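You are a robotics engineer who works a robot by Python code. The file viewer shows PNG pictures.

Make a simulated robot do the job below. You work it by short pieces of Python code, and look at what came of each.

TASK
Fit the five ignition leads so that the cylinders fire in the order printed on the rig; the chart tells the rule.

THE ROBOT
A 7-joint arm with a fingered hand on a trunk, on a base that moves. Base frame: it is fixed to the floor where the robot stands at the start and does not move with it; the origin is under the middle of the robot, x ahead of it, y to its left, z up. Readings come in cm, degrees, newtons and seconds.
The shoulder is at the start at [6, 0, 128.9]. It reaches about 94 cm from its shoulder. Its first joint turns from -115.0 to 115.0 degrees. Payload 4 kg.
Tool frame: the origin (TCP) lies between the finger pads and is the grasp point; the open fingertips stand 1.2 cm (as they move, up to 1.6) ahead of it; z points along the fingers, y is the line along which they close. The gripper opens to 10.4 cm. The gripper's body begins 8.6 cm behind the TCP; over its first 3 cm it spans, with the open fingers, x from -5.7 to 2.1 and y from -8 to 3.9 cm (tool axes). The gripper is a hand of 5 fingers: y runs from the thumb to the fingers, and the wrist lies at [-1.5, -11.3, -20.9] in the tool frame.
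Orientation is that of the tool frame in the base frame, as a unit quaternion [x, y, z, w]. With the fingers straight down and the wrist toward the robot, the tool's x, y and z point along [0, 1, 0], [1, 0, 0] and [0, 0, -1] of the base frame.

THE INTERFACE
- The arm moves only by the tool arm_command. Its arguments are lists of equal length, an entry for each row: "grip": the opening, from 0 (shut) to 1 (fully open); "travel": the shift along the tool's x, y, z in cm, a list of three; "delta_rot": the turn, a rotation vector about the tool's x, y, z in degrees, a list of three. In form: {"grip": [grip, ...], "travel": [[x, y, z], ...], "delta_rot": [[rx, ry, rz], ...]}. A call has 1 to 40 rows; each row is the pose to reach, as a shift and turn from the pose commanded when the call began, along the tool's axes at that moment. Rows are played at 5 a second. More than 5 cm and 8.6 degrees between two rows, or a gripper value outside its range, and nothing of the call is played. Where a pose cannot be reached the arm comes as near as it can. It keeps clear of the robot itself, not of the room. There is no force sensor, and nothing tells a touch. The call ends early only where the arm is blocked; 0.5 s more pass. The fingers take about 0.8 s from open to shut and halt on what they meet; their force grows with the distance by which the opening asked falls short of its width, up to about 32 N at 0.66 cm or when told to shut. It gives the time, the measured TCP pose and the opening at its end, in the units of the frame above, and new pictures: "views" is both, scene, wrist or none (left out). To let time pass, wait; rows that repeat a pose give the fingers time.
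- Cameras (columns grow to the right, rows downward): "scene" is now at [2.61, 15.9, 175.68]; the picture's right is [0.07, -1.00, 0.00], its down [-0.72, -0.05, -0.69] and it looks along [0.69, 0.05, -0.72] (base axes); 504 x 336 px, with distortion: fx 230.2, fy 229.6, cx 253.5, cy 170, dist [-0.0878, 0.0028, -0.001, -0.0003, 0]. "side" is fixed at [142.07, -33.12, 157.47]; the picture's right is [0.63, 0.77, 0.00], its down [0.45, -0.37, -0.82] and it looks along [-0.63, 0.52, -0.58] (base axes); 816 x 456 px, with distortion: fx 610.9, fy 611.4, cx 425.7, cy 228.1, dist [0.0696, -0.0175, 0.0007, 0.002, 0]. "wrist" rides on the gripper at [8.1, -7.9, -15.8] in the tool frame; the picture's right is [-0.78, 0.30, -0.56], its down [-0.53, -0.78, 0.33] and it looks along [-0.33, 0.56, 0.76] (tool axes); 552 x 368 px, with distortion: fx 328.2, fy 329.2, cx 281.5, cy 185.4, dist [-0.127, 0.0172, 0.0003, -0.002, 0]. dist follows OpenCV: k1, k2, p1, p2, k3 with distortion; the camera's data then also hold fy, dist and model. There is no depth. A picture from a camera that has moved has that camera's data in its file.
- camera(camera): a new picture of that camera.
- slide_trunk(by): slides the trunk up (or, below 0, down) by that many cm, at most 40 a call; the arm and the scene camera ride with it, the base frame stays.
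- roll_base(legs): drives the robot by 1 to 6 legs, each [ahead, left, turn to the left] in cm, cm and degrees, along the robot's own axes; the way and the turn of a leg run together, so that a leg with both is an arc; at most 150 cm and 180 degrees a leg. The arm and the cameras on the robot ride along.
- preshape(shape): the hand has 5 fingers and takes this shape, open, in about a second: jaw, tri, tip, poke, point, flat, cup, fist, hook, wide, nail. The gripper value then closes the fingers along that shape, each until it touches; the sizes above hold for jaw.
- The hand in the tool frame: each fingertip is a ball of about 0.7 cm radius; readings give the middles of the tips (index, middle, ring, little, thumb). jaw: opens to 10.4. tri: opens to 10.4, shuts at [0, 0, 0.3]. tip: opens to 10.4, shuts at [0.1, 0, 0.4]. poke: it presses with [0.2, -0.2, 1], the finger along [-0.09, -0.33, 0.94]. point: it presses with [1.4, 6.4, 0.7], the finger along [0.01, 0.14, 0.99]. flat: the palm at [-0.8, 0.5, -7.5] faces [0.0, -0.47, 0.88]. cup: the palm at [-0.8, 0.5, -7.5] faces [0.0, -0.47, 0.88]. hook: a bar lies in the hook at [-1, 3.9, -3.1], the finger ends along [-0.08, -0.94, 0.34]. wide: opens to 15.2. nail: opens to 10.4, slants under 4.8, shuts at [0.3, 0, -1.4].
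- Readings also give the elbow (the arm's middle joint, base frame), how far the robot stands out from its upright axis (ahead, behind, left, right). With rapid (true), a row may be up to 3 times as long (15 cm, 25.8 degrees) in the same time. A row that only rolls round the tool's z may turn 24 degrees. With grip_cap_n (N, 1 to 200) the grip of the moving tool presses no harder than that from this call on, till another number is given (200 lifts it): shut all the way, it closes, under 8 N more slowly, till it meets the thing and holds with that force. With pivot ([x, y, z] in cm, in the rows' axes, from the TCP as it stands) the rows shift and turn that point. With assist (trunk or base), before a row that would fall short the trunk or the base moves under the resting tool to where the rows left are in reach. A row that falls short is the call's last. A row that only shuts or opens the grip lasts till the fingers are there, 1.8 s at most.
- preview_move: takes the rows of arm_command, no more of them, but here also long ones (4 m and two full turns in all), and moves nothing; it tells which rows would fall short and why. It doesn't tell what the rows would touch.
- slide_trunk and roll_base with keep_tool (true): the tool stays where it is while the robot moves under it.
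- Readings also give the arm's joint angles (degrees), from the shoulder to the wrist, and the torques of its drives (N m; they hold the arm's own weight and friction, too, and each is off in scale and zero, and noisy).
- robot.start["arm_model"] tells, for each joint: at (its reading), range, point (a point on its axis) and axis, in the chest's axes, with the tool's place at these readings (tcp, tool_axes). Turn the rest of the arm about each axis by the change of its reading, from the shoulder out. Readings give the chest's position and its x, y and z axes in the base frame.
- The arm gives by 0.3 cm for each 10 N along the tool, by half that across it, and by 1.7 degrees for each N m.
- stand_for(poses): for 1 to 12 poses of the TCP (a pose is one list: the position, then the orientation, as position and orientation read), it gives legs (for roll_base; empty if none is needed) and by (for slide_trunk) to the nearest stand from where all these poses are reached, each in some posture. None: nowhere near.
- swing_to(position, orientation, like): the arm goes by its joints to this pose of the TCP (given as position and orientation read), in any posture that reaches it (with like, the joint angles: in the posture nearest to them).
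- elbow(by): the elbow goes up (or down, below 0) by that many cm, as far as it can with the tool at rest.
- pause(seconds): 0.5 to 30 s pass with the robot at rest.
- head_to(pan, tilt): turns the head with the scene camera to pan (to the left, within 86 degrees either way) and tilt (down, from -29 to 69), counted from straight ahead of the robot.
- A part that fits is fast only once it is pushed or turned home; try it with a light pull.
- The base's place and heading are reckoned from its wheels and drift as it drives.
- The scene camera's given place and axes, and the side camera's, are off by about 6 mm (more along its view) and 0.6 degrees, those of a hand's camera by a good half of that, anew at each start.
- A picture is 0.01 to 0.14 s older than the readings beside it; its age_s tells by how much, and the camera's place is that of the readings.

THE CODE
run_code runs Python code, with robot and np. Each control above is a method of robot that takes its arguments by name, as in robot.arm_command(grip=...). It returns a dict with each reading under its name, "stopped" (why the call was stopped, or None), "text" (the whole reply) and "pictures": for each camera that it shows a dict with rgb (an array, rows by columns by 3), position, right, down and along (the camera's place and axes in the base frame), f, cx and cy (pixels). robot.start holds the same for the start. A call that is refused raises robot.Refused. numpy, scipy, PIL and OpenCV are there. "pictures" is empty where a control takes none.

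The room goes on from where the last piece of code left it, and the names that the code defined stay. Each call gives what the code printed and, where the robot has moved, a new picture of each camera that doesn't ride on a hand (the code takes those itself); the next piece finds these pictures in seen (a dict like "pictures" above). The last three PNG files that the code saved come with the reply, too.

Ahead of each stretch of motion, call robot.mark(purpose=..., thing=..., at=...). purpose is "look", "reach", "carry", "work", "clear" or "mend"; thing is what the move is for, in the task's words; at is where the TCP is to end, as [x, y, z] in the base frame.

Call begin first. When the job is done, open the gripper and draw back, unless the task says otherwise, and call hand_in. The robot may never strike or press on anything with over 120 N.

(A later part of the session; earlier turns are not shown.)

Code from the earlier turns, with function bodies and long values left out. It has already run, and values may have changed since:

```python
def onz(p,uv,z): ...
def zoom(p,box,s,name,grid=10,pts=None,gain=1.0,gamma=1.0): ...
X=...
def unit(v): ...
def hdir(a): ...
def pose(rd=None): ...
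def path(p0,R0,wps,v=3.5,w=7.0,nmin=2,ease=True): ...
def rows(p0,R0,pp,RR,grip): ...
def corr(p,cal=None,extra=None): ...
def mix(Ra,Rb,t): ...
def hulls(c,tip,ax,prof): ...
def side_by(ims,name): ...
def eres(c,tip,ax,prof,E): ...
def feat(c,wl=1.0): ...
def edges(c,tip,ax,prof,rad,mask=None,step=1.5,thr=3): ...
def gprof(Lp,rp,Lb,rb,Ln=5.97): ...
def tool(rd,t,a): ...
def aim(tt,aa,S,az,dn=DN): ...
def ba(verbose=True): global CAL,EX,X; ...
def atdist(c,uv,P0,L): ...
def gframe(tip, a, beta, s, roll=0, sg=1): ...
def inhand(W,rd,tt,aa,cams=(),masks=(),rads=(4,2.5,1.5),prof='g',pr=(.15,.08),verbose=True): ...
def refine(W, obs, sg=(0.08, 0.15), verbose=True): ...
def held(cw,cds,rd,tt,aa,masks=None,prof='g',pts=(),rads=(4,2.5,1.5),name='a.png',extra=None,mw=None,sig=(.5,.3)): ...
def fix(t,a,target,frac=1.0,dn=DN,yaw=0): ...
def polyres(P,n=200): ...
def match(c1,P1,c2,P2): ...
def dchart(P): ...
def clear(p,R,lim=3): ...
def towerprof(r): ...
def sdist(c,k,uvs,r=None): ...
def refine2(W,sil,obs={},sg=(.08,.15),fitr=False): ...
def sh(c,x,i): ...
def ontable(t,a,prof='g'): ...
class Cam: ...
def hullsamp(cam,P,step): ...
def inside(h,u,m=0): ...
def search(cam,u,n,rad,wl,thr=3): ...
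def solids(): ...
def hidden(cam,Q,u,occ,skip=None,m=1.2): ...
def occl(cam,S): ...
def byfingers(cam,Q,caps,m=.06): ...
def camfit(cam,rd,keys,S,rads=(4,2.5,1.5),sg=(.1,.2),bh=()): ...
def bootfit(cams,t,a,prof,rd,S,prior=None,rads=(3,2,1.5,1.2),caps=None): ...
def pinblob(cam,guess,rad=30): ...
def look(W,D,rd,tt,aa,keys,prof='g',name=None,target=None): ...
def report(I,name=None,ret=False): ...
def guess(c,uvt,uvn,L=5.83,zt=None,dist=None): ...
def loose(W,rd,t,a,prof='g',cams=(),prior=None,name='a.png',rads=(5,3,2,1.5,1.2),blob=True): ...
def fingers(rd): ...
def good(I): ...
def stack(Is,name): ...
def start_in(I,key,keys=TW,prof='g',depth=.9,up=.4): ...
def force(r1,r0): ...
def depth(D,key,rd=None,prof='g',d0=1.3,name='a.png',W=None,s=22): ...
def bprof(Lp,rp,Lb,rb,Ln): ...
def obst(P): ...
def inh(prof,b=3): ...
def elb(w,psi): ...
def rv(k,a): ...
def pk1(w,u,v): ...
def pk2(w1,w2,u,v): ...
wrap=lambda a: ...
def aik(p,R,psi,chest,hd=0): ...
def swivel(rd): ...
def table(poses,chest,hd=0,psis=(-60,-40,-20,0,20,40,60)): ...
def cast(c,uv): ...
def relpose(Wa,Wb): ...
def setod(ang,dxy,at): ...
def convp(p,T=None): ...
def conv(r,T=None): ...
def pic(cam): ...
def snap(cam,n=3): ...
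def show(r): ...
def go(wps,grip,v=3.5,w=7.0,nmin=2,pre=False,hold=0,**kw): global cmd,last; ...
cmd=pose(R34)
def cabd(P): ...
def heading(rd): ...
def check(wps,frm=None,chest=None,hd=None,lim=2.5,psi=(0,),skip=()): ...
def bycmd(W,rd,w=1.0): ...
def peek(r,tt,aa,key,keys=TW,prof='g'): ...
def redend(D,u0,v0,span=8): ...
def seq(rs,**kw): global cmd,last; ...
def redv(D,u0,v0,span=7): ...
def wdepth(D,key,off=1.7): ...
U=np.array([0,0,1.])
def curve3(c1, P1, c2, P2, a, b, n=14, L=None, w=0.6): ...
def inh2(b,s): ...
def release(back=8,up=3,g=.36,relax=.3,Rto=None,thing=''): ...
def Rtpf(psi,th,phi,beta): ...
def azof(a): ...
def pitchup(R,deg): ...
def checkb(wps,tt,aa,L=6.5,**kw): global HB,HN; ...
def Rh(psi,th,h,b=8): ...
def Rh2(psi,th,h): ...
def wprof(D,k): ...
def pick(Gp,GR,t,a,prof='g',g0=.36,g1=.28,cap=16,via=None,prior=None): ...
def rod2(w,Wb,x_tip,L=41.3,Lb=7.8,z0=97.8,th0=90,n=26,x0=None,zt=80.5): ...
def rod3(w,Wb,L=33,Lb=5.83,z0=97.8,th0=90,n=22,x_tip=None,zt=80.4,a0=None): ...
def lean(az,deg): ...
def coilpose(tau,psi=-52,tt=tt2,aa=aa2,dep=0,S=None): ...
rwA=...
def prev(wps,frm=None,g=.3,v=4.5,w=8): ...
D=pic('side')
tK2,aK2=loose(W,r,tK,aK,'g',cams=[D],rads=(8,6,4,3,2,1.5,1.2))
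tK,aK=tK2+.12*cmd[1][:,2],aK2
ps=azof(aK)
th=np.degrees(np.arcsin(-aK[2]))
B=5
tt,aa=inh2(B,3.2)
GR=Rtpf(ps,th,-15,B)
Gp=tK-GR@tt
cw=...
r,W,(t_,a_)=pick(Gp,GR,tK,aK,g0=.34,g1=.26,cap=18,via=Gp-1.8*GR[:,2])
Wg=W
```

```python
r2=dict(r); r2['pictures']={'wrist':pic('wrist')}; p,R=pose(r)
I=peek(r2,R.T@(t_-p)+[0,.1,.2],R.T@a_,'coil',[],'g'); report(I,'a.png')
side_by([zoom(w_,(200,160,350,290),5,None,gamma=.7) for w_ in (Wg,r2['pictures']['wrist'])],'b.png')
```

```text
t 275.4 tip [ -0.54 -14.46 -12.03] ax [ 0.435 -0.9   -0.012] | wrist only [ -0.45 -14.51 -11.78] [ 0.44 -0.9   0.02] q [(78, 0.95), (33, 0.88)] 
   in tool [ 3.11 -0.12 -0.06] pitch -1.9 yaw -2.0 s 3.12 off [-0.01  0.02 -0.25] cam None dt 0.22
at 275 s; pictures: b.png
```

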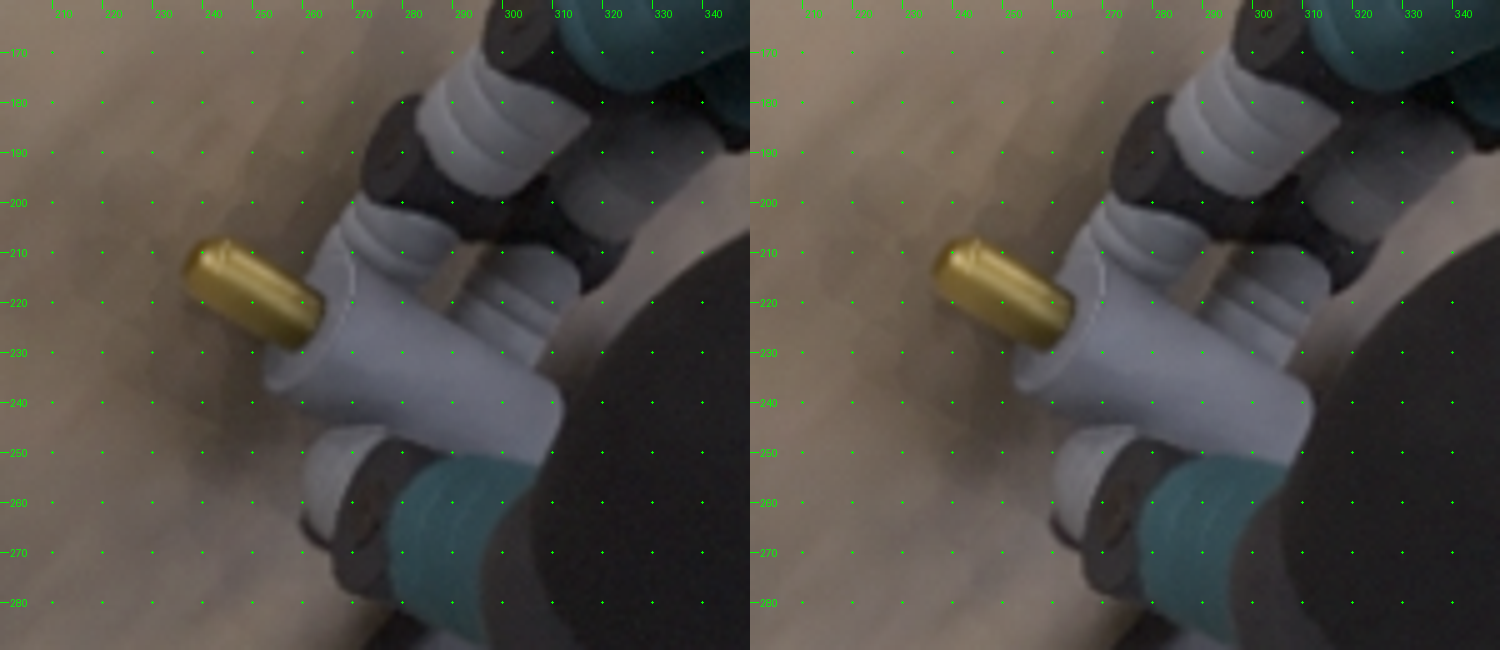

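```python
tt=np.array([3.1,-.22,-.15]); aa=unit([1,-.06,-.06])
Hp,HR=coilpose(50,tt=tt,aa=aa,dep=-1.3)
cw=[(Gp+[-.3,0,3],Rtpf(ps,th-8,-24,B-3)),(np.array([65,-7.5,90.]),Rtpf(-64,-3,-58,0)),(np.array([63.3,-2,95.3]),Rtpf(-59,16,-84,-3)),(Hp+[-2.2,.3,.8],mix(Rtpf(-55,32,-90,-3),HR,.6)),(Hp,HR)]
checkb(cw,tt,aa,L=5,psi=(-40,-20,0),lim=3)
robot.mark(purpose='carry',thing="yellow lead's right boot into the coil",at=[69.4,2,96.2])
r=go(cw,0,v=2.6,w=6.5,views='wrist'); I=peek(r,tt,aa,'coil',['coil'],'g'); report(I,'a.png'); print(good(I))
zoom(I['W'],(0,0,552,368),2,'b.png',grid=20)
```

```text
18 rows, margin 19 {'table': (1.0, 'itip', 0), 'coil': (2.0, 'idip', 17), 'coilT': (0.8, 'stem0', 17), 'plate': (0.8, 'body1', 0)}
t 280.0 pos [68.25, 3.75, 96.93] w 0.63  q [-26, 73, -18, 102, 128, 75, 65] elbow [49.0, -7.0, 139.0] tips [[0.76, 0.45, 0.29], [-0.91, 0.51, 0.06], [-0.09, -0.18, -0.06]] err [-0.02  0.   -0.06] [ 0.  -0.1  0.3]
t 280.0 tip [ 0.21 -0.56  1.52] ax [ 0.535 -0.725 -0.433] | wrist only [-0.04 -0.81  1.55] [ 0.44 -0.8  -0.41] q [(17, 0.71), (31, 0.74)] 
   in tool [ 2.9  -0.83 -0.33] pitch -5.1 yaw -17.7 s 3.16 off [-0.02 -0.02 -0.12] cam (array([-0.04, -0.06,  0.  , -0.08,  0.05, -0.02]), 24, np.float64(0.21)) dt 0.36
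False
at 280 s; pictures: scene, side, a.png, b.png
```

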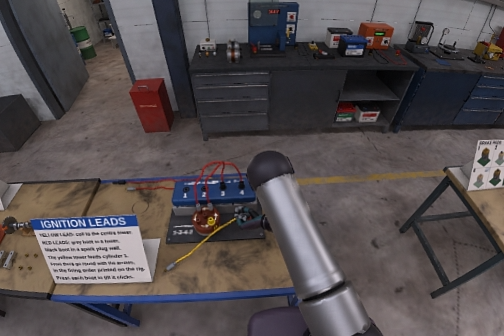

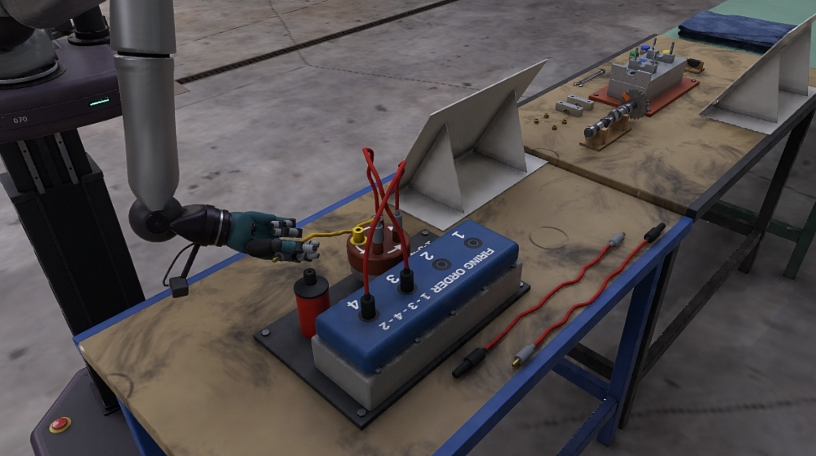

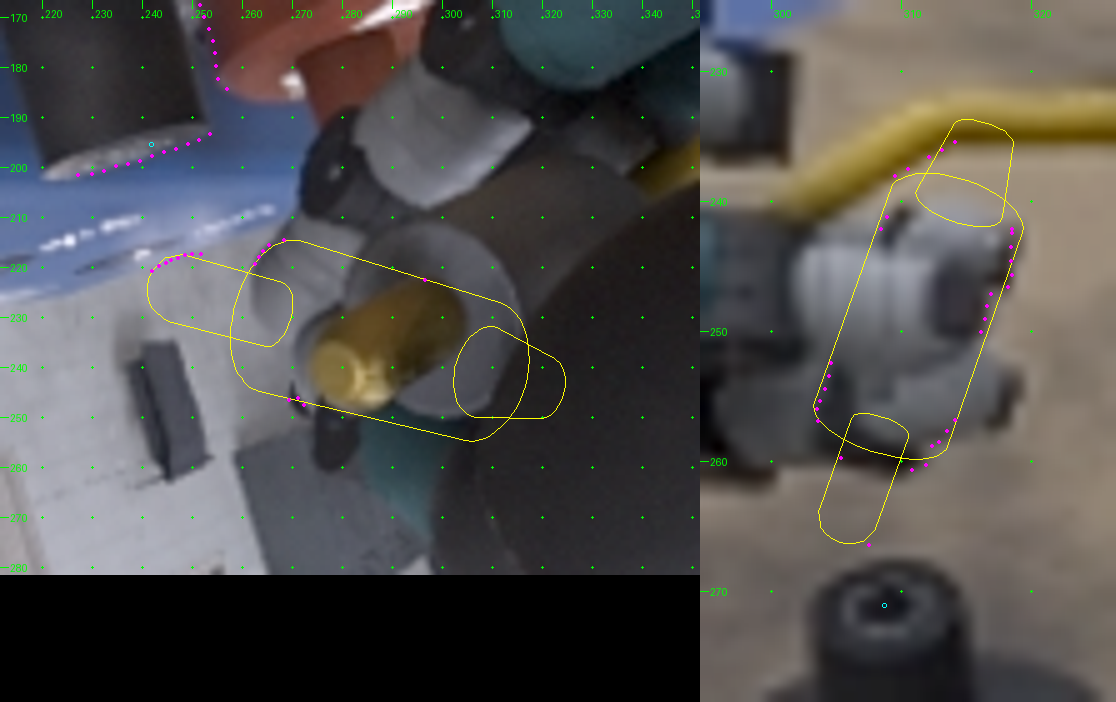

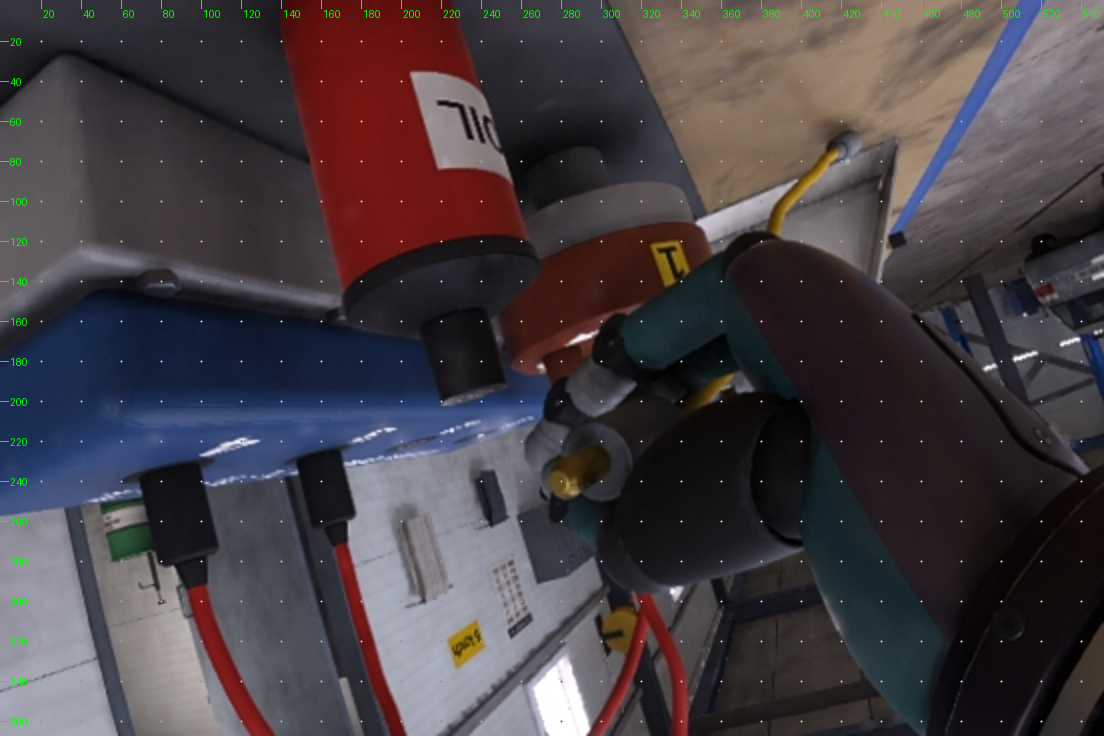

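```python
p,R=cmd
Rd=Rtpf(-68,3,-10,3)
wps=[(np.array([64.5,0,97.]),Rtpf(-56,25,-82,0)),(np.array([61.5,-7.5,91.]),Rtpf(-64,8,-48,0)),(np.array([61,-11,85.]),Rtpf(-68,3,-18,2)),(np.array([61,-11.5,81.9]),Rd)]
check(wps,lim=2.5,psi=(-40,-20,0))
pp,RR=path(p,R,wps,3,7); txt=robot.preview_move(**rows(p,R,pp,RR,0))['text']; print(len(pp),txt[:200])
if 'every row is in reach' in txt:
    robot.mark(purpose='mend',thing="lay the yellow lead's right boot down for a new grip",at=[61,-11.5,81.9])
    rs=[(a,b,0) for a,b in zip(pp,RR)]+[(pp[-1],Rd,0),(pp[-1],Rd,.25),(pp[-1],Rd,.5)]
    p2,R2=path(pp[-1],Rd,[(pp[-1]+[-.6,-.3,5.5],Rd)],v=2,w=6); rs+=[(a,b,.5) for a,b in zip(p2,R2)]
    r=seq(rs,views='wrist'); W=bycmd(r['pictures']['wrist'],r,.5); D=pic('side')
    side_by([zoom(W,(0,0,552,368),1.7,None,grid=20),zoom(D,(170,220,355,390),4,None)],'a3.png')
```

```text
16 rows, margin 31 {'table': (0.3, 'itip', 15), 'coil': (2.1, 'idip', 0), 'coilT': (1.4, 'itip', 0)}
16 every row is in reach
fingertips at the last pose, as now bent (base frame): [[60.8, -12.6, 81.4], [60.3, -11.1, 81.7], [59.4, -9.8, 88.4], [59.1, -8.6, 88.9], [61.1, -11.8, 81.9]]
t 287.1 pos [60.42, -11.97, 87.34] w 5.11  q [-46, 81, -45, 82, 50, 68, 144] elbow [43.0, 3.0, 134.0] tips [[0.81, 3.34, 0.44], [-0.96, 3.31, 0.43], [-0.03, -3.43, 0.32]] err [ 0.02 -0.17 -0.06] [-0.2  0.1 -0. ]
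at 287 s; pictures: scene, side, a3.png
```

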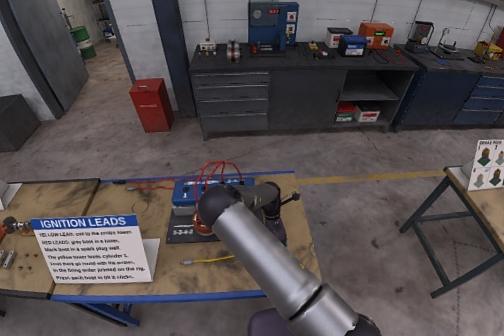

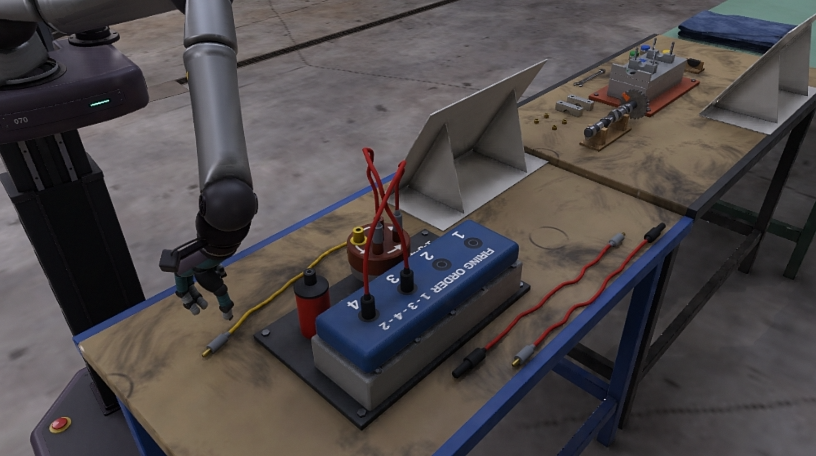

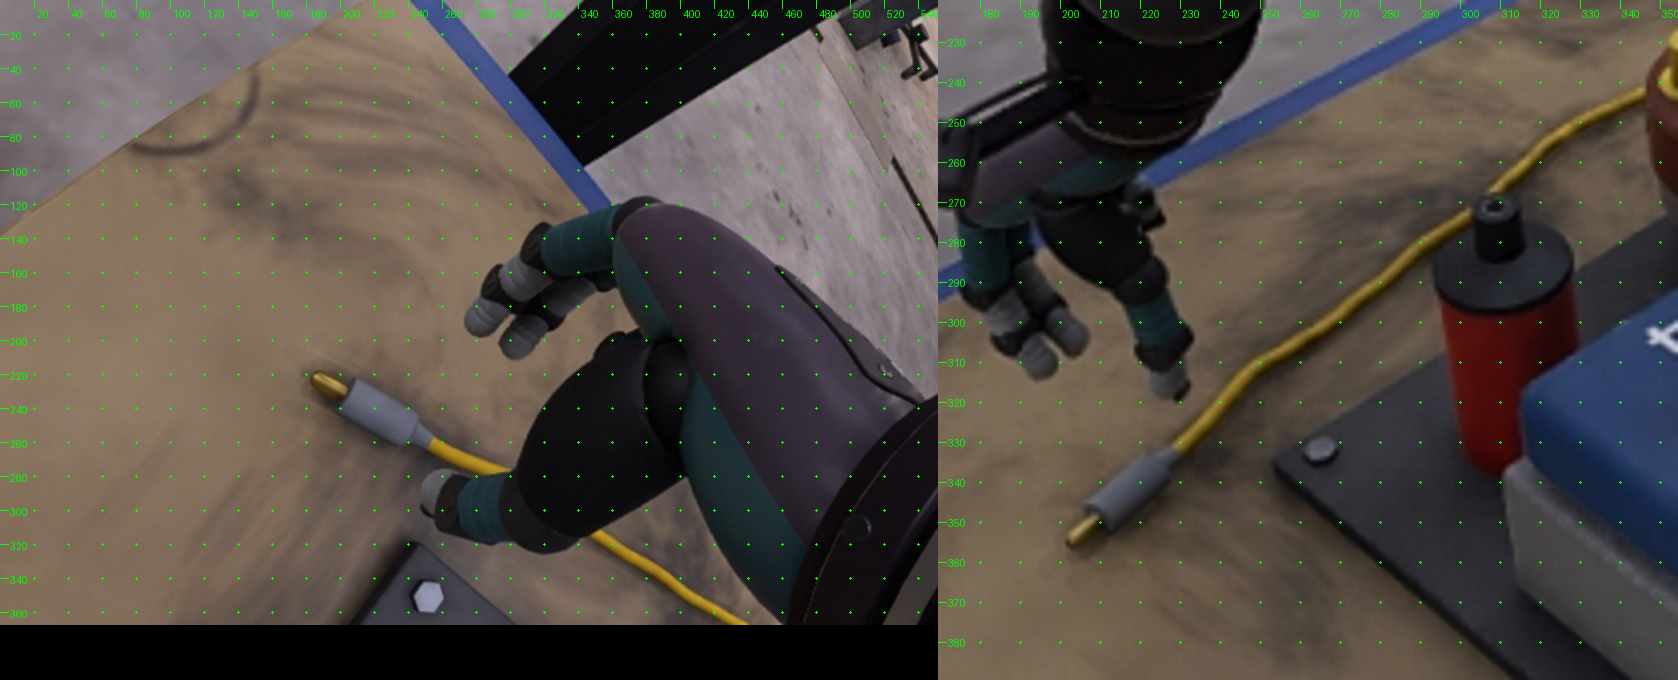

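```python
cW=corr(W); t0=onz(cW,np.array([183,219.]),81.05); n0=onz(cW,np.array([253,259.]),81.1)
tK,aK=loose(W,r,t0,unit(t0-n0),'g',cams=[D],prior=lambda t,a:ontable(t,a,'g')); print(azof(aK),np.degrees(np.arcsin(-aK[2])))
robot.mark(purpose='mend',thing="grip the yellow lead's right boot anew",at=(tK-3.1*aK).round(1).tolist())
r=conv(robot.preshape(shape='jaw')); last=r; print(r['text'])
```

```text
boot [ 62.8  -15.83  80.95] [ 0.368 -0.93  -0.009] [(108, 0.97), (66, 0.77)] table -0.1 | in tool [4.45 0.3  6.44] [ 1.    -0.     0.011] at x=0 [0.   0.3  6.39] s 4.45
-68.41143654834501 0.5256995573392826
t: 287.9
position: [60.44, -12.23, 87.34]
orientation: [0.823, -0.562, 0.049, -0.07]
gripper_width: 10.23
shape: jaw
fingertips: [[0.64, 5.56, 0.43], [-1.14, 5.81, 0.32], [-2.82, 5.45, 0.24], [-4.24, 4.55, -1.4], [0.1, -5.92, 0.16]]
joint angles: [-45.8, 81.4, -44.8, 82.0, 49.7, 68.3, 144.5]
joint torques: [0.92, -14.47, -4.31, -0.91, -0.36, 0.47, -0.01]
elbow: [43.42, 2.93, 133.6]
trunk travel left (down, up): [-86.6, 12.4]
robot x, y, heading: [13.21, -21.67, -0.5]
stands out: [59.5, 27.6, 33.1, 27.6]
chest position: [13.36, -21.41, 128.29]
chest axes: [[1.0, -0.0063, -0.0017], [0.0063, 1.0, -0.0017], [0.0017, 0.0016, 1.0]]
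head pan, tilt: [4.1, 46.1]
at 288 s; pictures: scene, side, a.png
```

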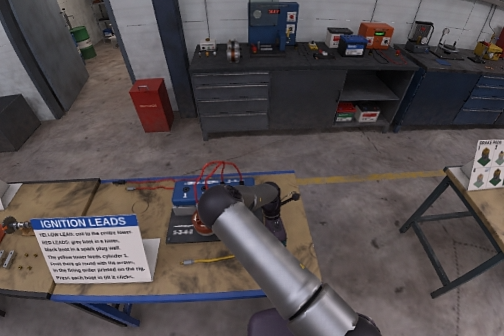

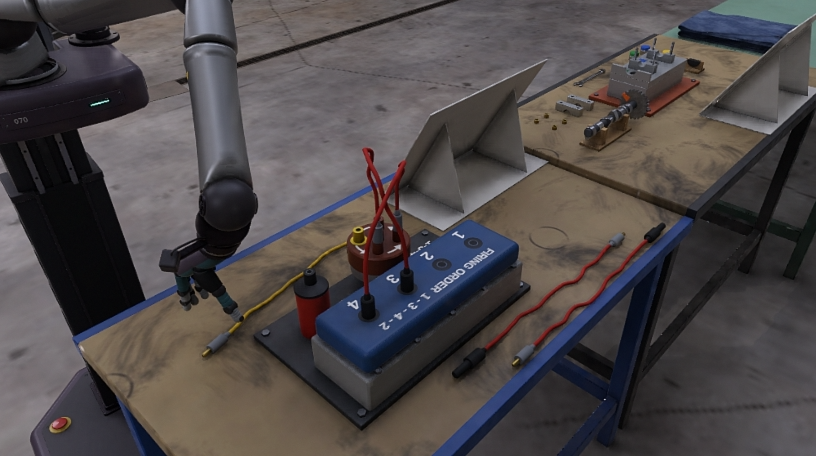

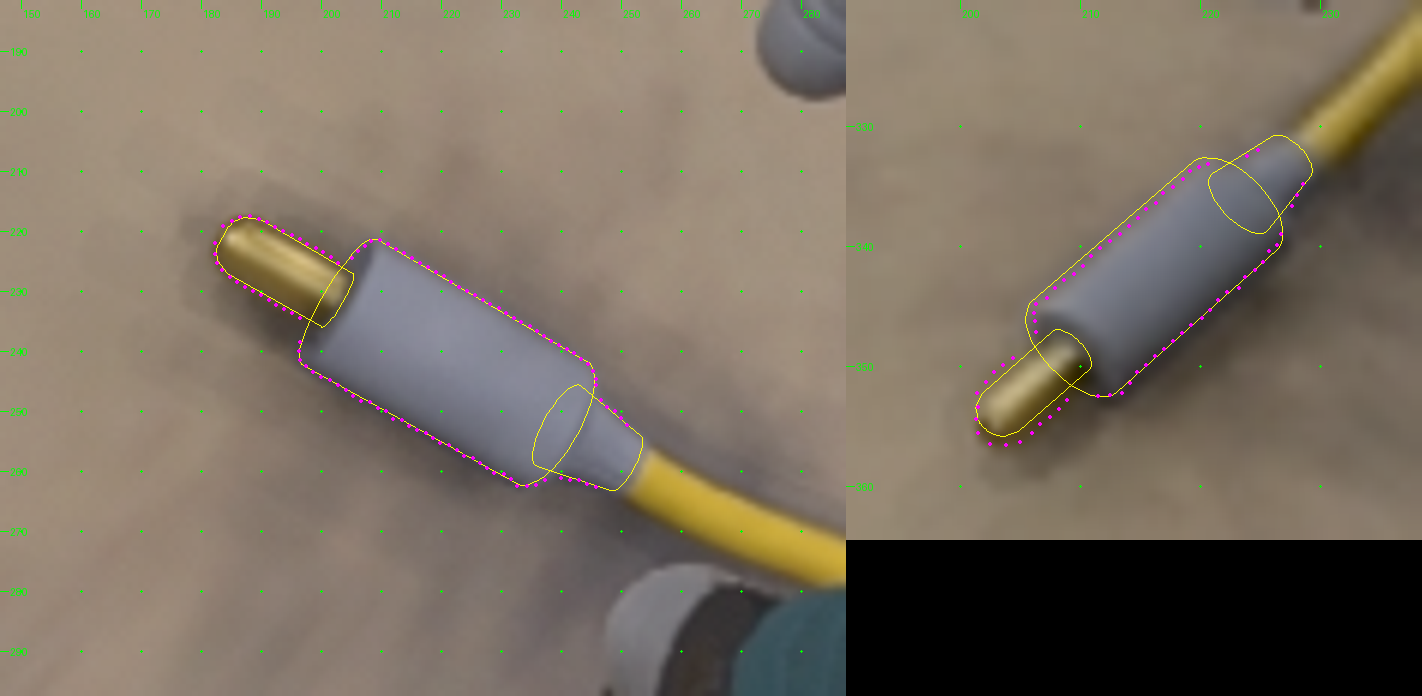

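```python
tK[2]=81.03; ps=azof(aK); B=5; tt,aa=inh2(B,2.92); GR=Rtpf(ps,0,0,B); Gp=tK-GR@tt; print(Gp.round(2),clear(Gp,GR))
cw=[(Gp+[-.2,.2,3],Rtpf(ps,-7,-12,B)),(np.array([61,-9.5,89.]),Rtpf(-66,-12,-50,B)),(np.array([62,-3,95.]),Rtpf(-60,5,-88,B)),(np.array([65.5,3.5,97.3]),Rtpf(-54,30,-101,B)),(np.array([68,4,96.8]),Rtpf(-53,35,-103,B))]
prev([(Gp,GR)]+cw+[(np.array([69.4,2,94.]),Rtpf(-53,90,-103,0))],v=3.5,w=7)
pp,RR=path(*cmd,[(Gp+[0,0,2.2],GR),(Gp,GR)],v=1.3); gs=np.interp(np.linspace(0,1,len(pp)),[0,.5,1],[.7,.36,.28])
r=seq([(a_,b,g) for a_,b,g in zip(pp,RR,gs)]+[(Gp,GR,.28),(Gp,GR,.28),(Gp,GR,0)],grip_cap_n=15,views='wrist'); W=bycmd(r['pictures']['wrist'],r,.5); Wg=W; print(r['fingertips'])
p,R=pose(r); I=peek(r,R.T@(tK-p),R.T@aK,'coil',[],'g'); report(I,'a.png')
```

```text
[ 61.72 -13.09  81.3 ] {'table': (-0.1, 'mtip')}
30 would fall short: row 24, 25, 26, 27, 28, 29, 30 (row 24: the arm would meet the robot's body; short by 0.2 cm and 3.0 degrees; another posture of the arm reaches the last pose; with assist the robot looks for a place from which the rows are in reach)
fingertips at the last pose, as now bent (base frame): [[67.5, 6.9, 93.3], [67.5, 7.1, 95.0], [67.4, 6.8, 96.7], [66.3, 5.3, 98.2], [72.0, -3.7, 93.9]]
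t 291.6 pos [61.76, -13.24, 81.36] w 1.1  q [-41, 96, -46, 61, 46, 79, 156] elbow [45.0, 1.0, 125.0] tips [[0.54, 1.39, 0.32], [-1.01, 1.34, 0.33], [0.1, -1.29, 0.3]] err [ 0.04 -0.15  0.06] [-0.   0.   0.2]
[[0.54, 1.39, 0.32], [-1.01, 1.34, 0.33], [-2.68, 0.89, 0.1], [-4.32, 1.02, -1.21], [0.1, -1.29, 0.3]]
t 291.6 tip [ -7.01 -17.97 -13.1 ] ax [ 0.293 -0.955 -0.033] | wrist only [ -6.96 -17.97 -12.98] [ 0.3  -0.95 -0.01] q [(79, 0.87), (34, 0.85)] 
   in tool [2.79 0.2  0.73] pitch 6.9 yaw 4.7 s 2.89 off [-0.   -0.07  0.07] cam None dt 0.16
at 292 s; pictures: scene, side
```

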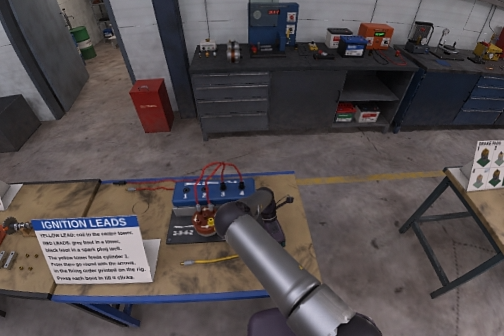

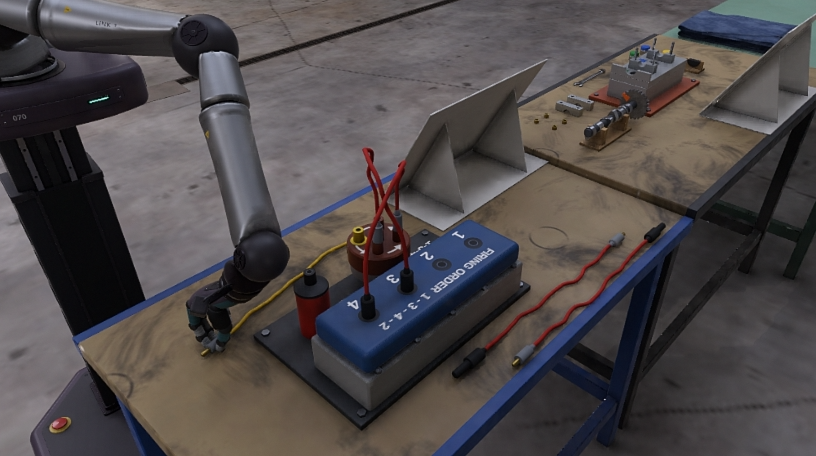

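```python
_n=[0]
def nm(): _n[0]+=1; return f'p{_n[0]}.png'
report(I,nm())
def pv(wps,g=0,v=3.5,w=7):
    pp,RR=path(*cmd,wps,v,w); t=robot.preview_move(**rows(*cmd,pp,RR,g))['text']; return len(pp),t.split('\n')[0][:170]
for phi,psi in ((-103,-53),(-95,-53),(-88,-53),(-103,-45),(-103,-62)):
    cw=[(Gp+[-.2,.2,3],Rtpf(ps,-7,-12,B)),(np.array([61,-9.5,89.]),Rtpf(-66,-12,-50,B)),(np.array([62,-3,95.]),Rtpf(-60,5,phi+15,B)),(np.array([65.5,3.5,97.3]),Rtpf(psi-1,30,phi+2,B)),(np.array([68,4,96.8]),Rtpf(psi,35,phi,B))]
    print(phi,psi,pv(cw)[1][:60],pv(cw+[(np.array([69.4,2,94.]),Rtpf(psi,90,phi,0))]))
table({str(t):(np.array([68.5,3,96.]),Rtpf(-53,t,-103,3)) for t in (35,50,70,90)},last['chest position'])
print(robot.start['arm_model']['range'])
```

```text
t 291.6 tip [ -7.01 -17.97 -13.1 ] ax [ 0.293 -0.955 -0.033] | wrist only [ -6.96 -17.97 -12.98] [ 0.3  -0.95 -0.01] q [(79, 0.87), (34, 0.85)] 
   in tool [2.79 0.2  0.73] pitch 6.9 yaw 4.7 s 2.89 off [-0.   -0.07  0.07] cam None dt 0.16
-103 -53 every row is in reach (29, "would fall short: row 23, 24, 25, 26, 27, 28, 29 (row 23: the arm would meet the robot's body; short by 0.4 cm and 6.0 degrees; another posture of the arm reaches the las")
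-95 -53 every row is in reach (28, 'every row is in reach')
-88 -53 every row is in reach (27, 'every row is in reach')
-103 -45 every row is in reach (29, "would fall short: row 22, 23, 24, 25, 26, 27, 28, 29 (row 22: the arm would meet the robot's body; short by 0.3 cm and 3.0 degrees; another posture of the arm reaches the")
-103 -62 every row is in reach (29, "would fall short: row 24, 25, 26, 27, 28, 29 (row 24: the arm would meet the robot's body; short by 0.5 cm and 7.0 degrees; another posture of the arm reaches the last po")
35     [27, 26, 23, 29, 37, 31, 29] best q [ -32.   78.  -16.  106.  -25.  -78. -127.] psi0 q [ -16.   75.    0.  106.  -33.  -70. -142.]
50     [41, 38, 33, 41, 32, 25, 22] best q [ -14.   76.    0.  104.  -41.  -73. -126.] psi0 q [ -14.   76.    0.  104.  -41.  -73. -126.]
70     [51, 51, 47, 35, 25, 17, 13] best q [ 31.  96.  42. 101. 105.  39.  49.] psi0 q [ -11.   79.   -0.  101.  -48.  -79. -106.]
90     [55, 54, 40, 27, 17, 9, 6] best q [  32.   99.   42.   97.  -87.  -46. -104.] psi0 q [ -9.  82.  -0.  97. 128.  87.  93.]
[[-112.0, 112.0], [-18.0, 155.0], [-147.0, 147.0], [2.0, 152.0], [-164.0, 164.0], [-115.0, 115.0], [-172.0, 172.0]]
at 292 s; pictures: scene, side
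```

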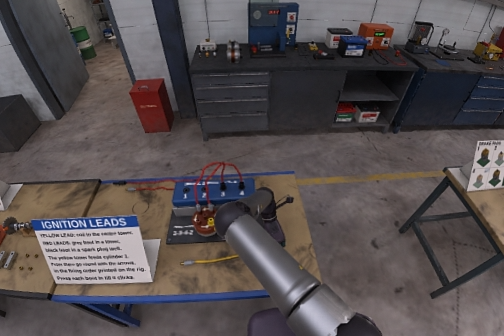

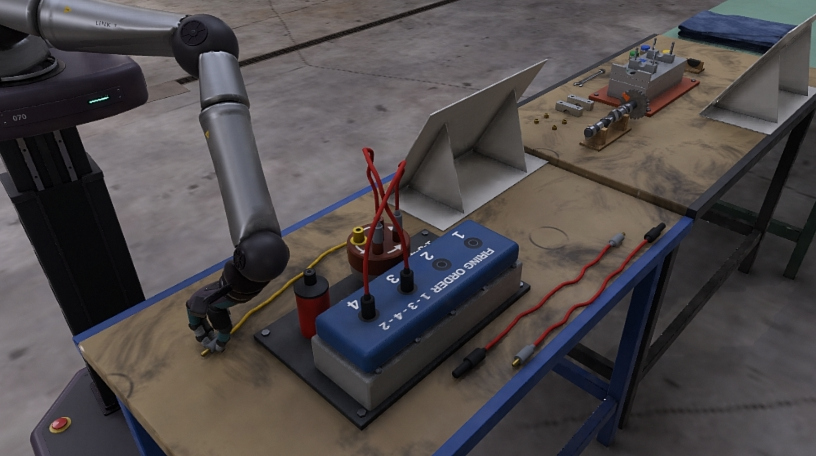

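```python
I['target']=None; report(I,nm())
Sc=snap('scene',2); zoom(Sc,(150,225,280,290),9,nm())
cw=[(Gp+[-.2,.2,3],Rtpf(ps,-7,-12,B)),(np.array([61,-9.5,89.]),Rtpf(-66,-12,-50,B)),(np.array([62,-3,95.]),Rtpf(-60,5,-86,B)),(np.array([65.5,3.5,97.3]),Rtpf(-55,30,-99,B)),(np.array([68,4,96.8]),Rtpf(-54,35,-100,B))]
for hh in (28,33,38): print(hh,pv(cw+[(np.array([69.4,2,94.]),Rtpf(hh-90,90,-90,0))]))
```

```text
t 291.6 tip [ 62.61 -15.88  80.85] ax [ 0.293 -0.955 -0.033] | wrist only [ 62.66 -15.88  80.96] [ 0.3  -0.95 -0.01] q [(79, 0.87), (34, 0.85)] 
   in tool [2.79 0.2  0.73] pitch 6.9 yaw 4.7 s 2.89 off [-0.   -0.07  0.07] cam None dt 0.16
28 (28, "would fall short: row 22, 23, 24, 25, 26, 27, 28 (row 22: the arm would meet the robot's body; short by 0.3 cm and 3.0 degrees; another posture of the arm reaches the las")
33 (28, "would fall short: row 22, 23, 24, 25, 26, 27, 28 (row 22: the arm would meet the robot's body; short by 0.3 cm and 3.0 degrees; another posture of the arm reaches the las")
38 (29, "would fall short: row 23, 24, 25, 26, 27, 28, 29 (row 23: the arm would meet the robot's body; short by 0.5 cm and 7.0 degrees; another posture of the arm reaches the las")
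at 292 s; pictures: scene, side, p2.png, p3.png
```

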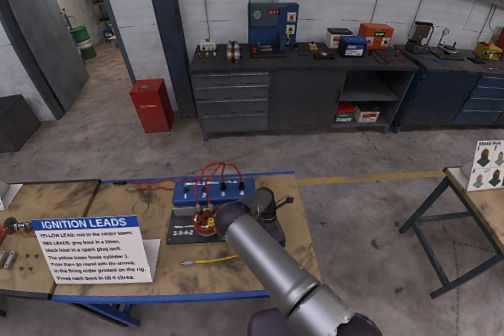

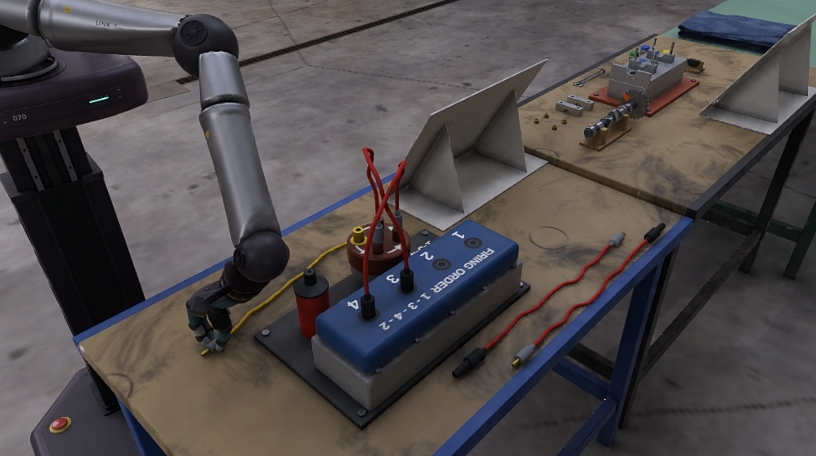

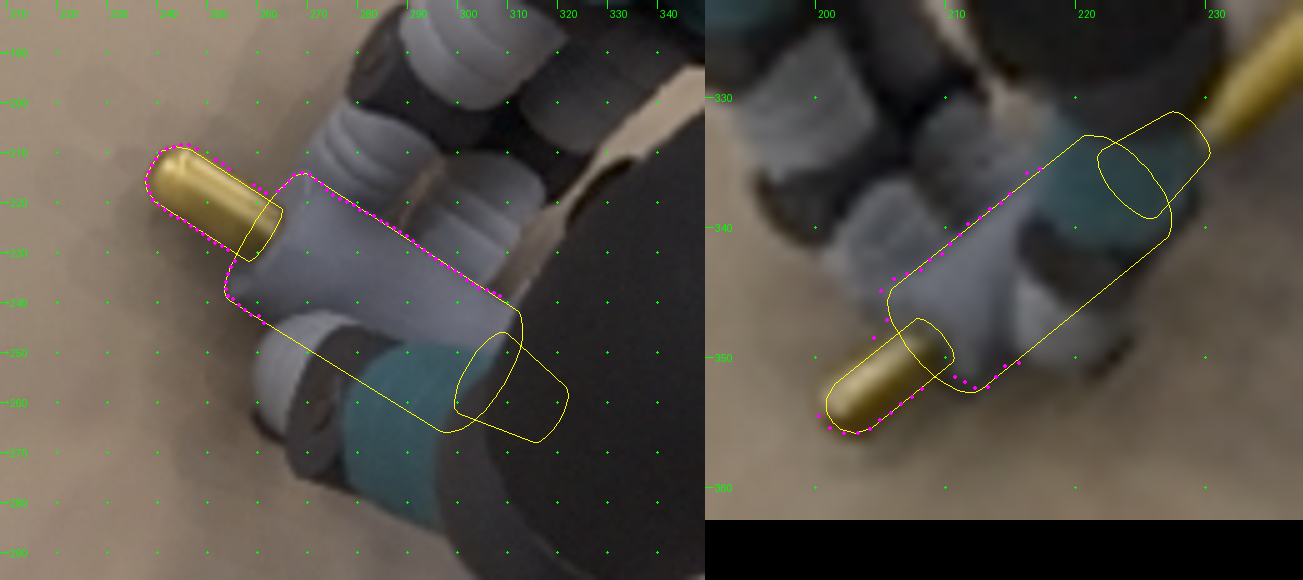

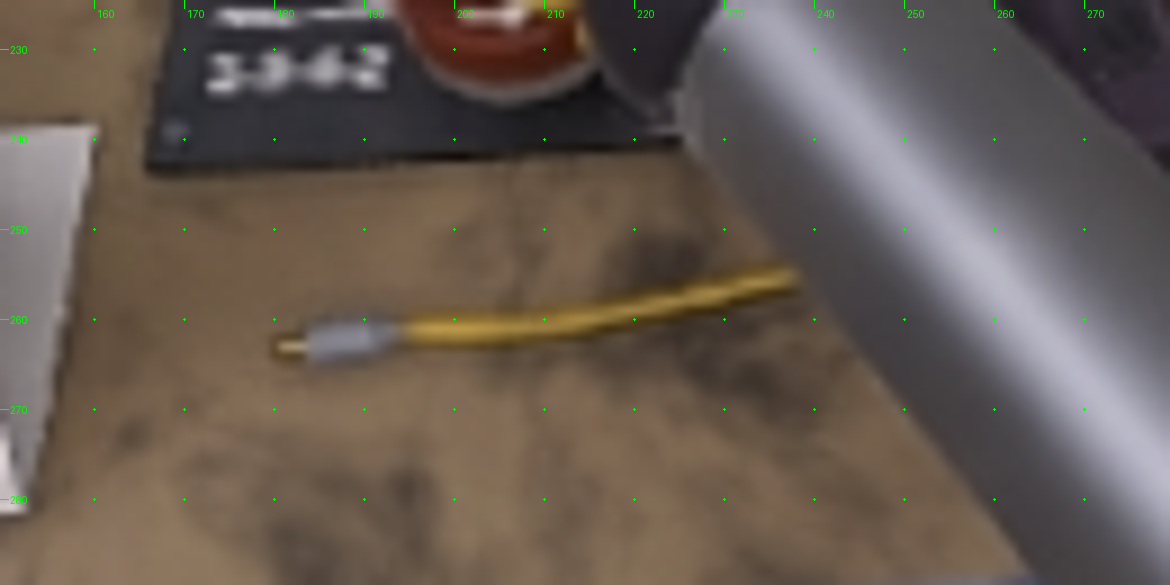

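```python
def mk(phi,psi): return [(Gp+[-.2,.2,3],Rtpf(ps,-7,-12,B)),(np.array([61.5,-10,89.]),Rtpf(-67,-12,-50,B)),(np.array([63.3,-4.5,95.]),Rtpf(-62,6,phi+12,B)),(np.array([65.8,3,97.2]),Rtpf(psi-1,30,phi+1,B)),(np.array([68,4,96.8]),Rtpf(psi,35,phi,B))]
for phi,psi,hh in ((-97,-55,33),(-95,-58,33),(-95,-58,40),(-93,-60,35),(-95,-55,36),(-90,-62,35)):
    print(phi,psi,hh,pv(mk(phi,psi)+[(np.array([69.4,2,94.]),Rtpf(hh-90,90,-90,0))])[1][:90])
```

```text
-97 -55 33 would fall short: row 22, 23, 24, 25, 26, 27, 28 (row 22: the arm would meet the robot's b
-95 -58 33 would fall short: row 22, 23, 24, 25, 26, 27, 28 (row 22: the arm would meet the robot's b
-95 -58 40 would fall short: row 22, 23, 24, 25, 26, 27, 28 (row 22: the arm would meet the robot's b
-93 -60 35 every row is in reach
-95 -55 36 would fall short: row 22, 23, 24, 25, 26, 27, 28 (row 22: the arm would meet the robot's b
-90 -62 35 every row is in reach
at 292 s; pictures: scene, side
```

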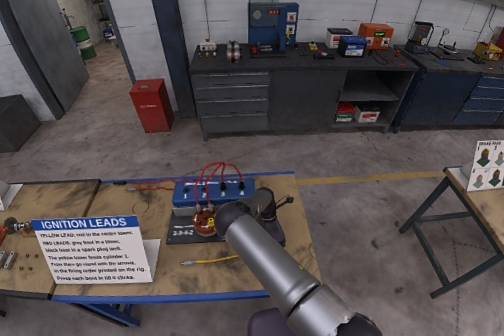

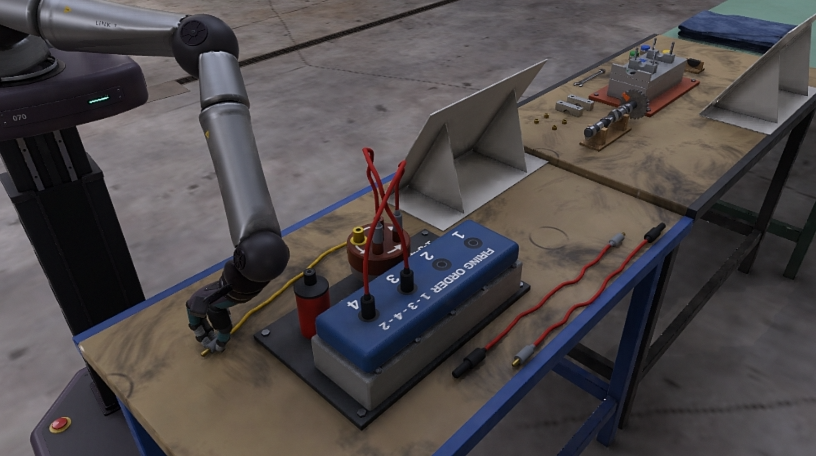

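```python
tt=np.array([2.82,.08,.58]); aa=unit([1,.02,.07])
def hook(tau,psi,hz,tt,aa,dep=0,S=None):
    a=lean(psi,tau); return aim(tt,aa,(X['coil'] if S is None else S)-dep*U+.35*a,hz,dn=a)
Hp,HR=hook(56,-61,28,tt,aa,dep=-1.3)
cw=mk(-92,-61)[:3]+[(Hp+[-2.2,-.5,.6],mix(Rtpf(-62,28,-91,B),HR,.3)),(Hp,HR)]
checkb(cw,tt,aa,L=5,psi=(-20,0,20),lim=2.5); print(pv(cw+[hook(0,-61,35,tt,aa,dep=2.3)]))
robot.mark(purpose='carry',thing="yellow lead's right boot into the coil",at=[69.4,2,96.2])
r=go(cw,0,v=2.6,w=6.5,views='wrist'); I=peek(r,tt,aa,'coil',['coil'],'g'); report(I,nm()); print(good(I),r['fingertips'])
zoom(I['W'],(100,40,500,330),3,nm(),grid=20)
```

```text
19 rows, margin 13 {'table': (0.2, 'body1', 0), 'coil': (1.6, 'idip', 18), 'coilT': (0.8, 'stem0', 18)}
(27, 'every row is in reach')
t 296.3 pos [68.36, 3.54, 96.54] w 1.1  q [-55, 78, -37, 110, 159, 70, 78] elbow [39.0, 6.0, 136.0] tips [[0.54, 1.39, 0.32], [-1.01, 1.34, 0.33], [0.12, -1.3, 0.33]] err [ 0.08 -0.16 -0.12] [-0.2  0.2  0.1]
t 296.3 tip [ 0.08 -0.1   0.85] ax [ 0.408 -0.707 -0.577] | wrist only [ 0.12 -0.05  0.83] [ 0.44 -0.68 -0.59] q [(72, 0.88), (44, 0.77)] 
   in tool [2.76 0.29 0.63] pitch 4.8 yaw 2.5 s 2.85 off [-0.01  0.13  0.06] cam (array([ 0.06, -0.04,  0.04, -0.05, -0.09, -0.01]), 37, np.float64(0.22)) dt 0.31
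True [[0.54, 1.39, 0.32], [-1.01, 1.34, 0.33], [-2.68, 0.89, 0.1], [-4.19, 0.93, -1.19], [0.12, -1.3, 0.33]]
at 296 s; pictures: scene, side, p4.png, p5.png
```

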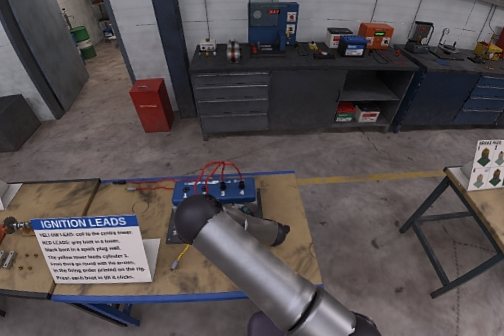

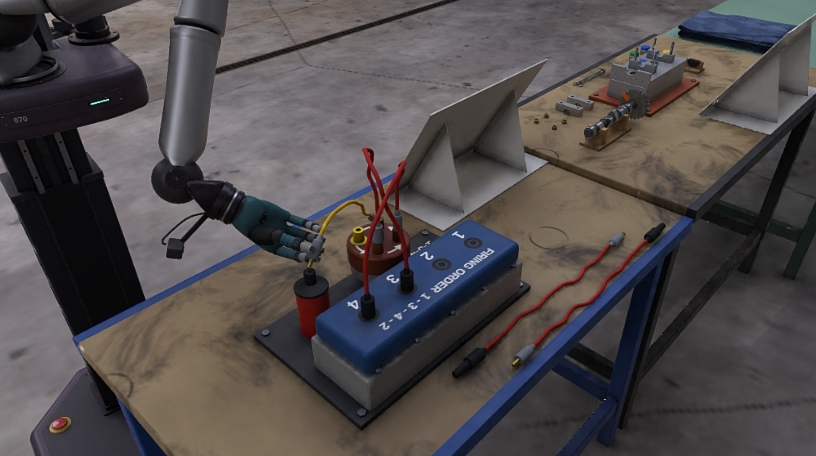

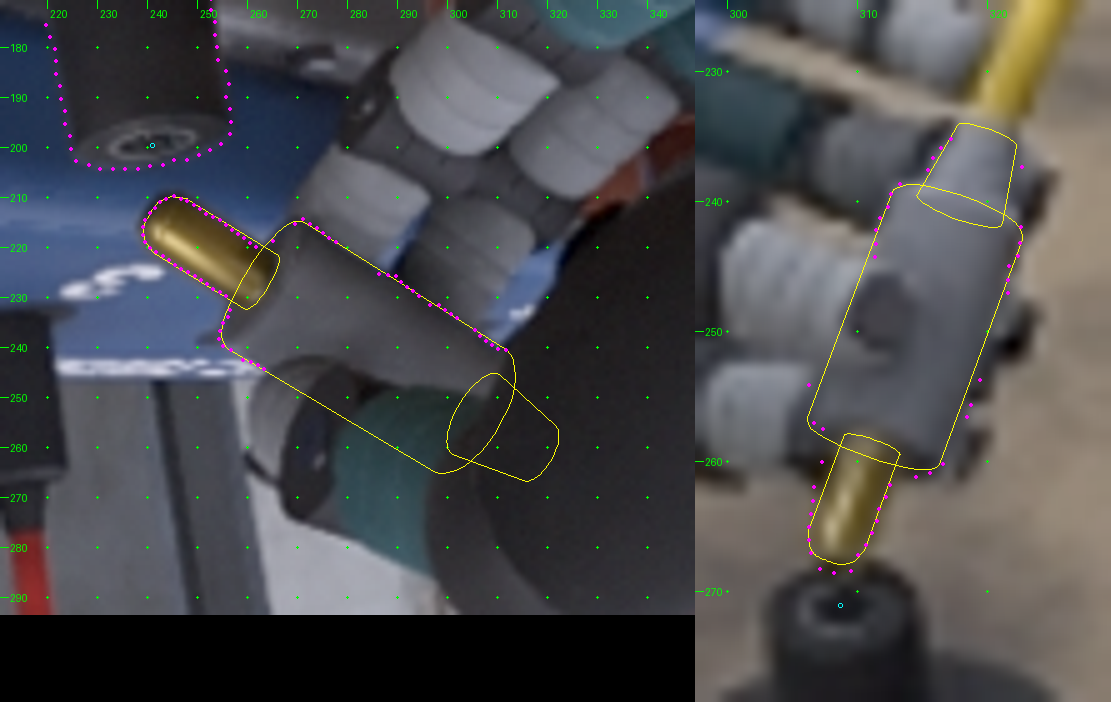

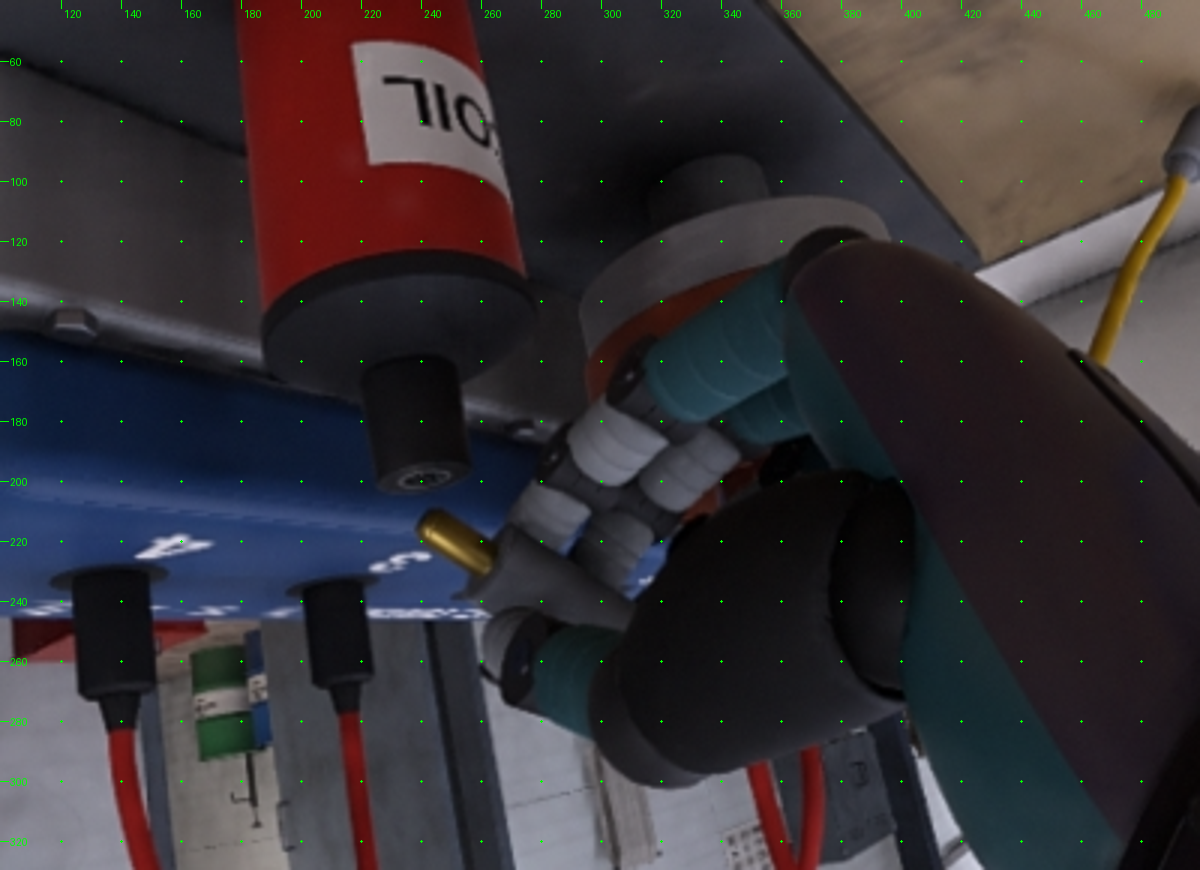

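```python
rfree=I['r']
def relpose_hook(I,tau,psi,dz,S,yaw=0,off=(0,0,0),rc=.3):
    a=lean(psi,tau); return fix(I['t'],I['a'],S+dz*U+rc*a+np.array(off),1,dn=a,yaw=yaw)
S=X['coil']; off=-.05*hdir(-60)
w1=[relpose_hook(I,44,-59,.7,S,off=off),relpose_hook(I,34,-58,.25,S,off=off),relpose_hook(I,29,-58,-.1,S,off=off)]
w2=[relpose_hook(I,18,-58,-.4,S),relpose_hook(I,8,-58,-.65,S),relpose_hook(I,0,-58,-.8,S),relpose_hook(I,0,-58,-2.5,S)]
res=pv(w1+w2,v=.6,w=4); print(res)
if 'every' in res[1]:
    r=go(w1,0,v=.45,w=4.5,views='wrist'); I2=peek(r,I['tt'],I['aa'],'coil',['coil'],'g'); report(I2,nm()); print(force(r,rfree).round(1))
    side_by([zoom(I2['W'],(200,160,350,290),6,None,gamma=.7),zoom(I2['D'],(285,225,340,285),14,None,gamma=.7)],nm())
```

```text
(19, 'every row is in reach')
t 298.2 pos [68.63, 2.66, 96.19] w 1.1  q [-41, 80, -32, 104, 148, 87, 92] elbow [45.0, 1.0, 134.0] tips [[0.54, 1.39, 0.32], [-1.09, 1.35, 0.43], [0.01, -1.14, 0.2]] err [-0.1  -0.15 -0.02] [ 0. -0.  0.]
t 298.2 tip [ 0.07 -0.15 -0.12] ax [ 0.218 -0.466 -0.858] | wrist only [ 0.08 -0.15 -0.12] [ 0.23 -0.45 -0.86] q [(50, 0.84), (44, 0.7)] 
   in tool [2.61 0.19 0.68] pitch 1.3 yaw 0.5 s 2.75 off [-0.01  0.05  0.33] cam (array([ 0.01, -0.03, -0.01, -0.04, -0.02,  0.  ]), 31, np.float64(0.53)) dt 0.23
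[-1.  -0.9  1.7]
at 298 s; pictures: scene, side, p6.png, p7.png
```

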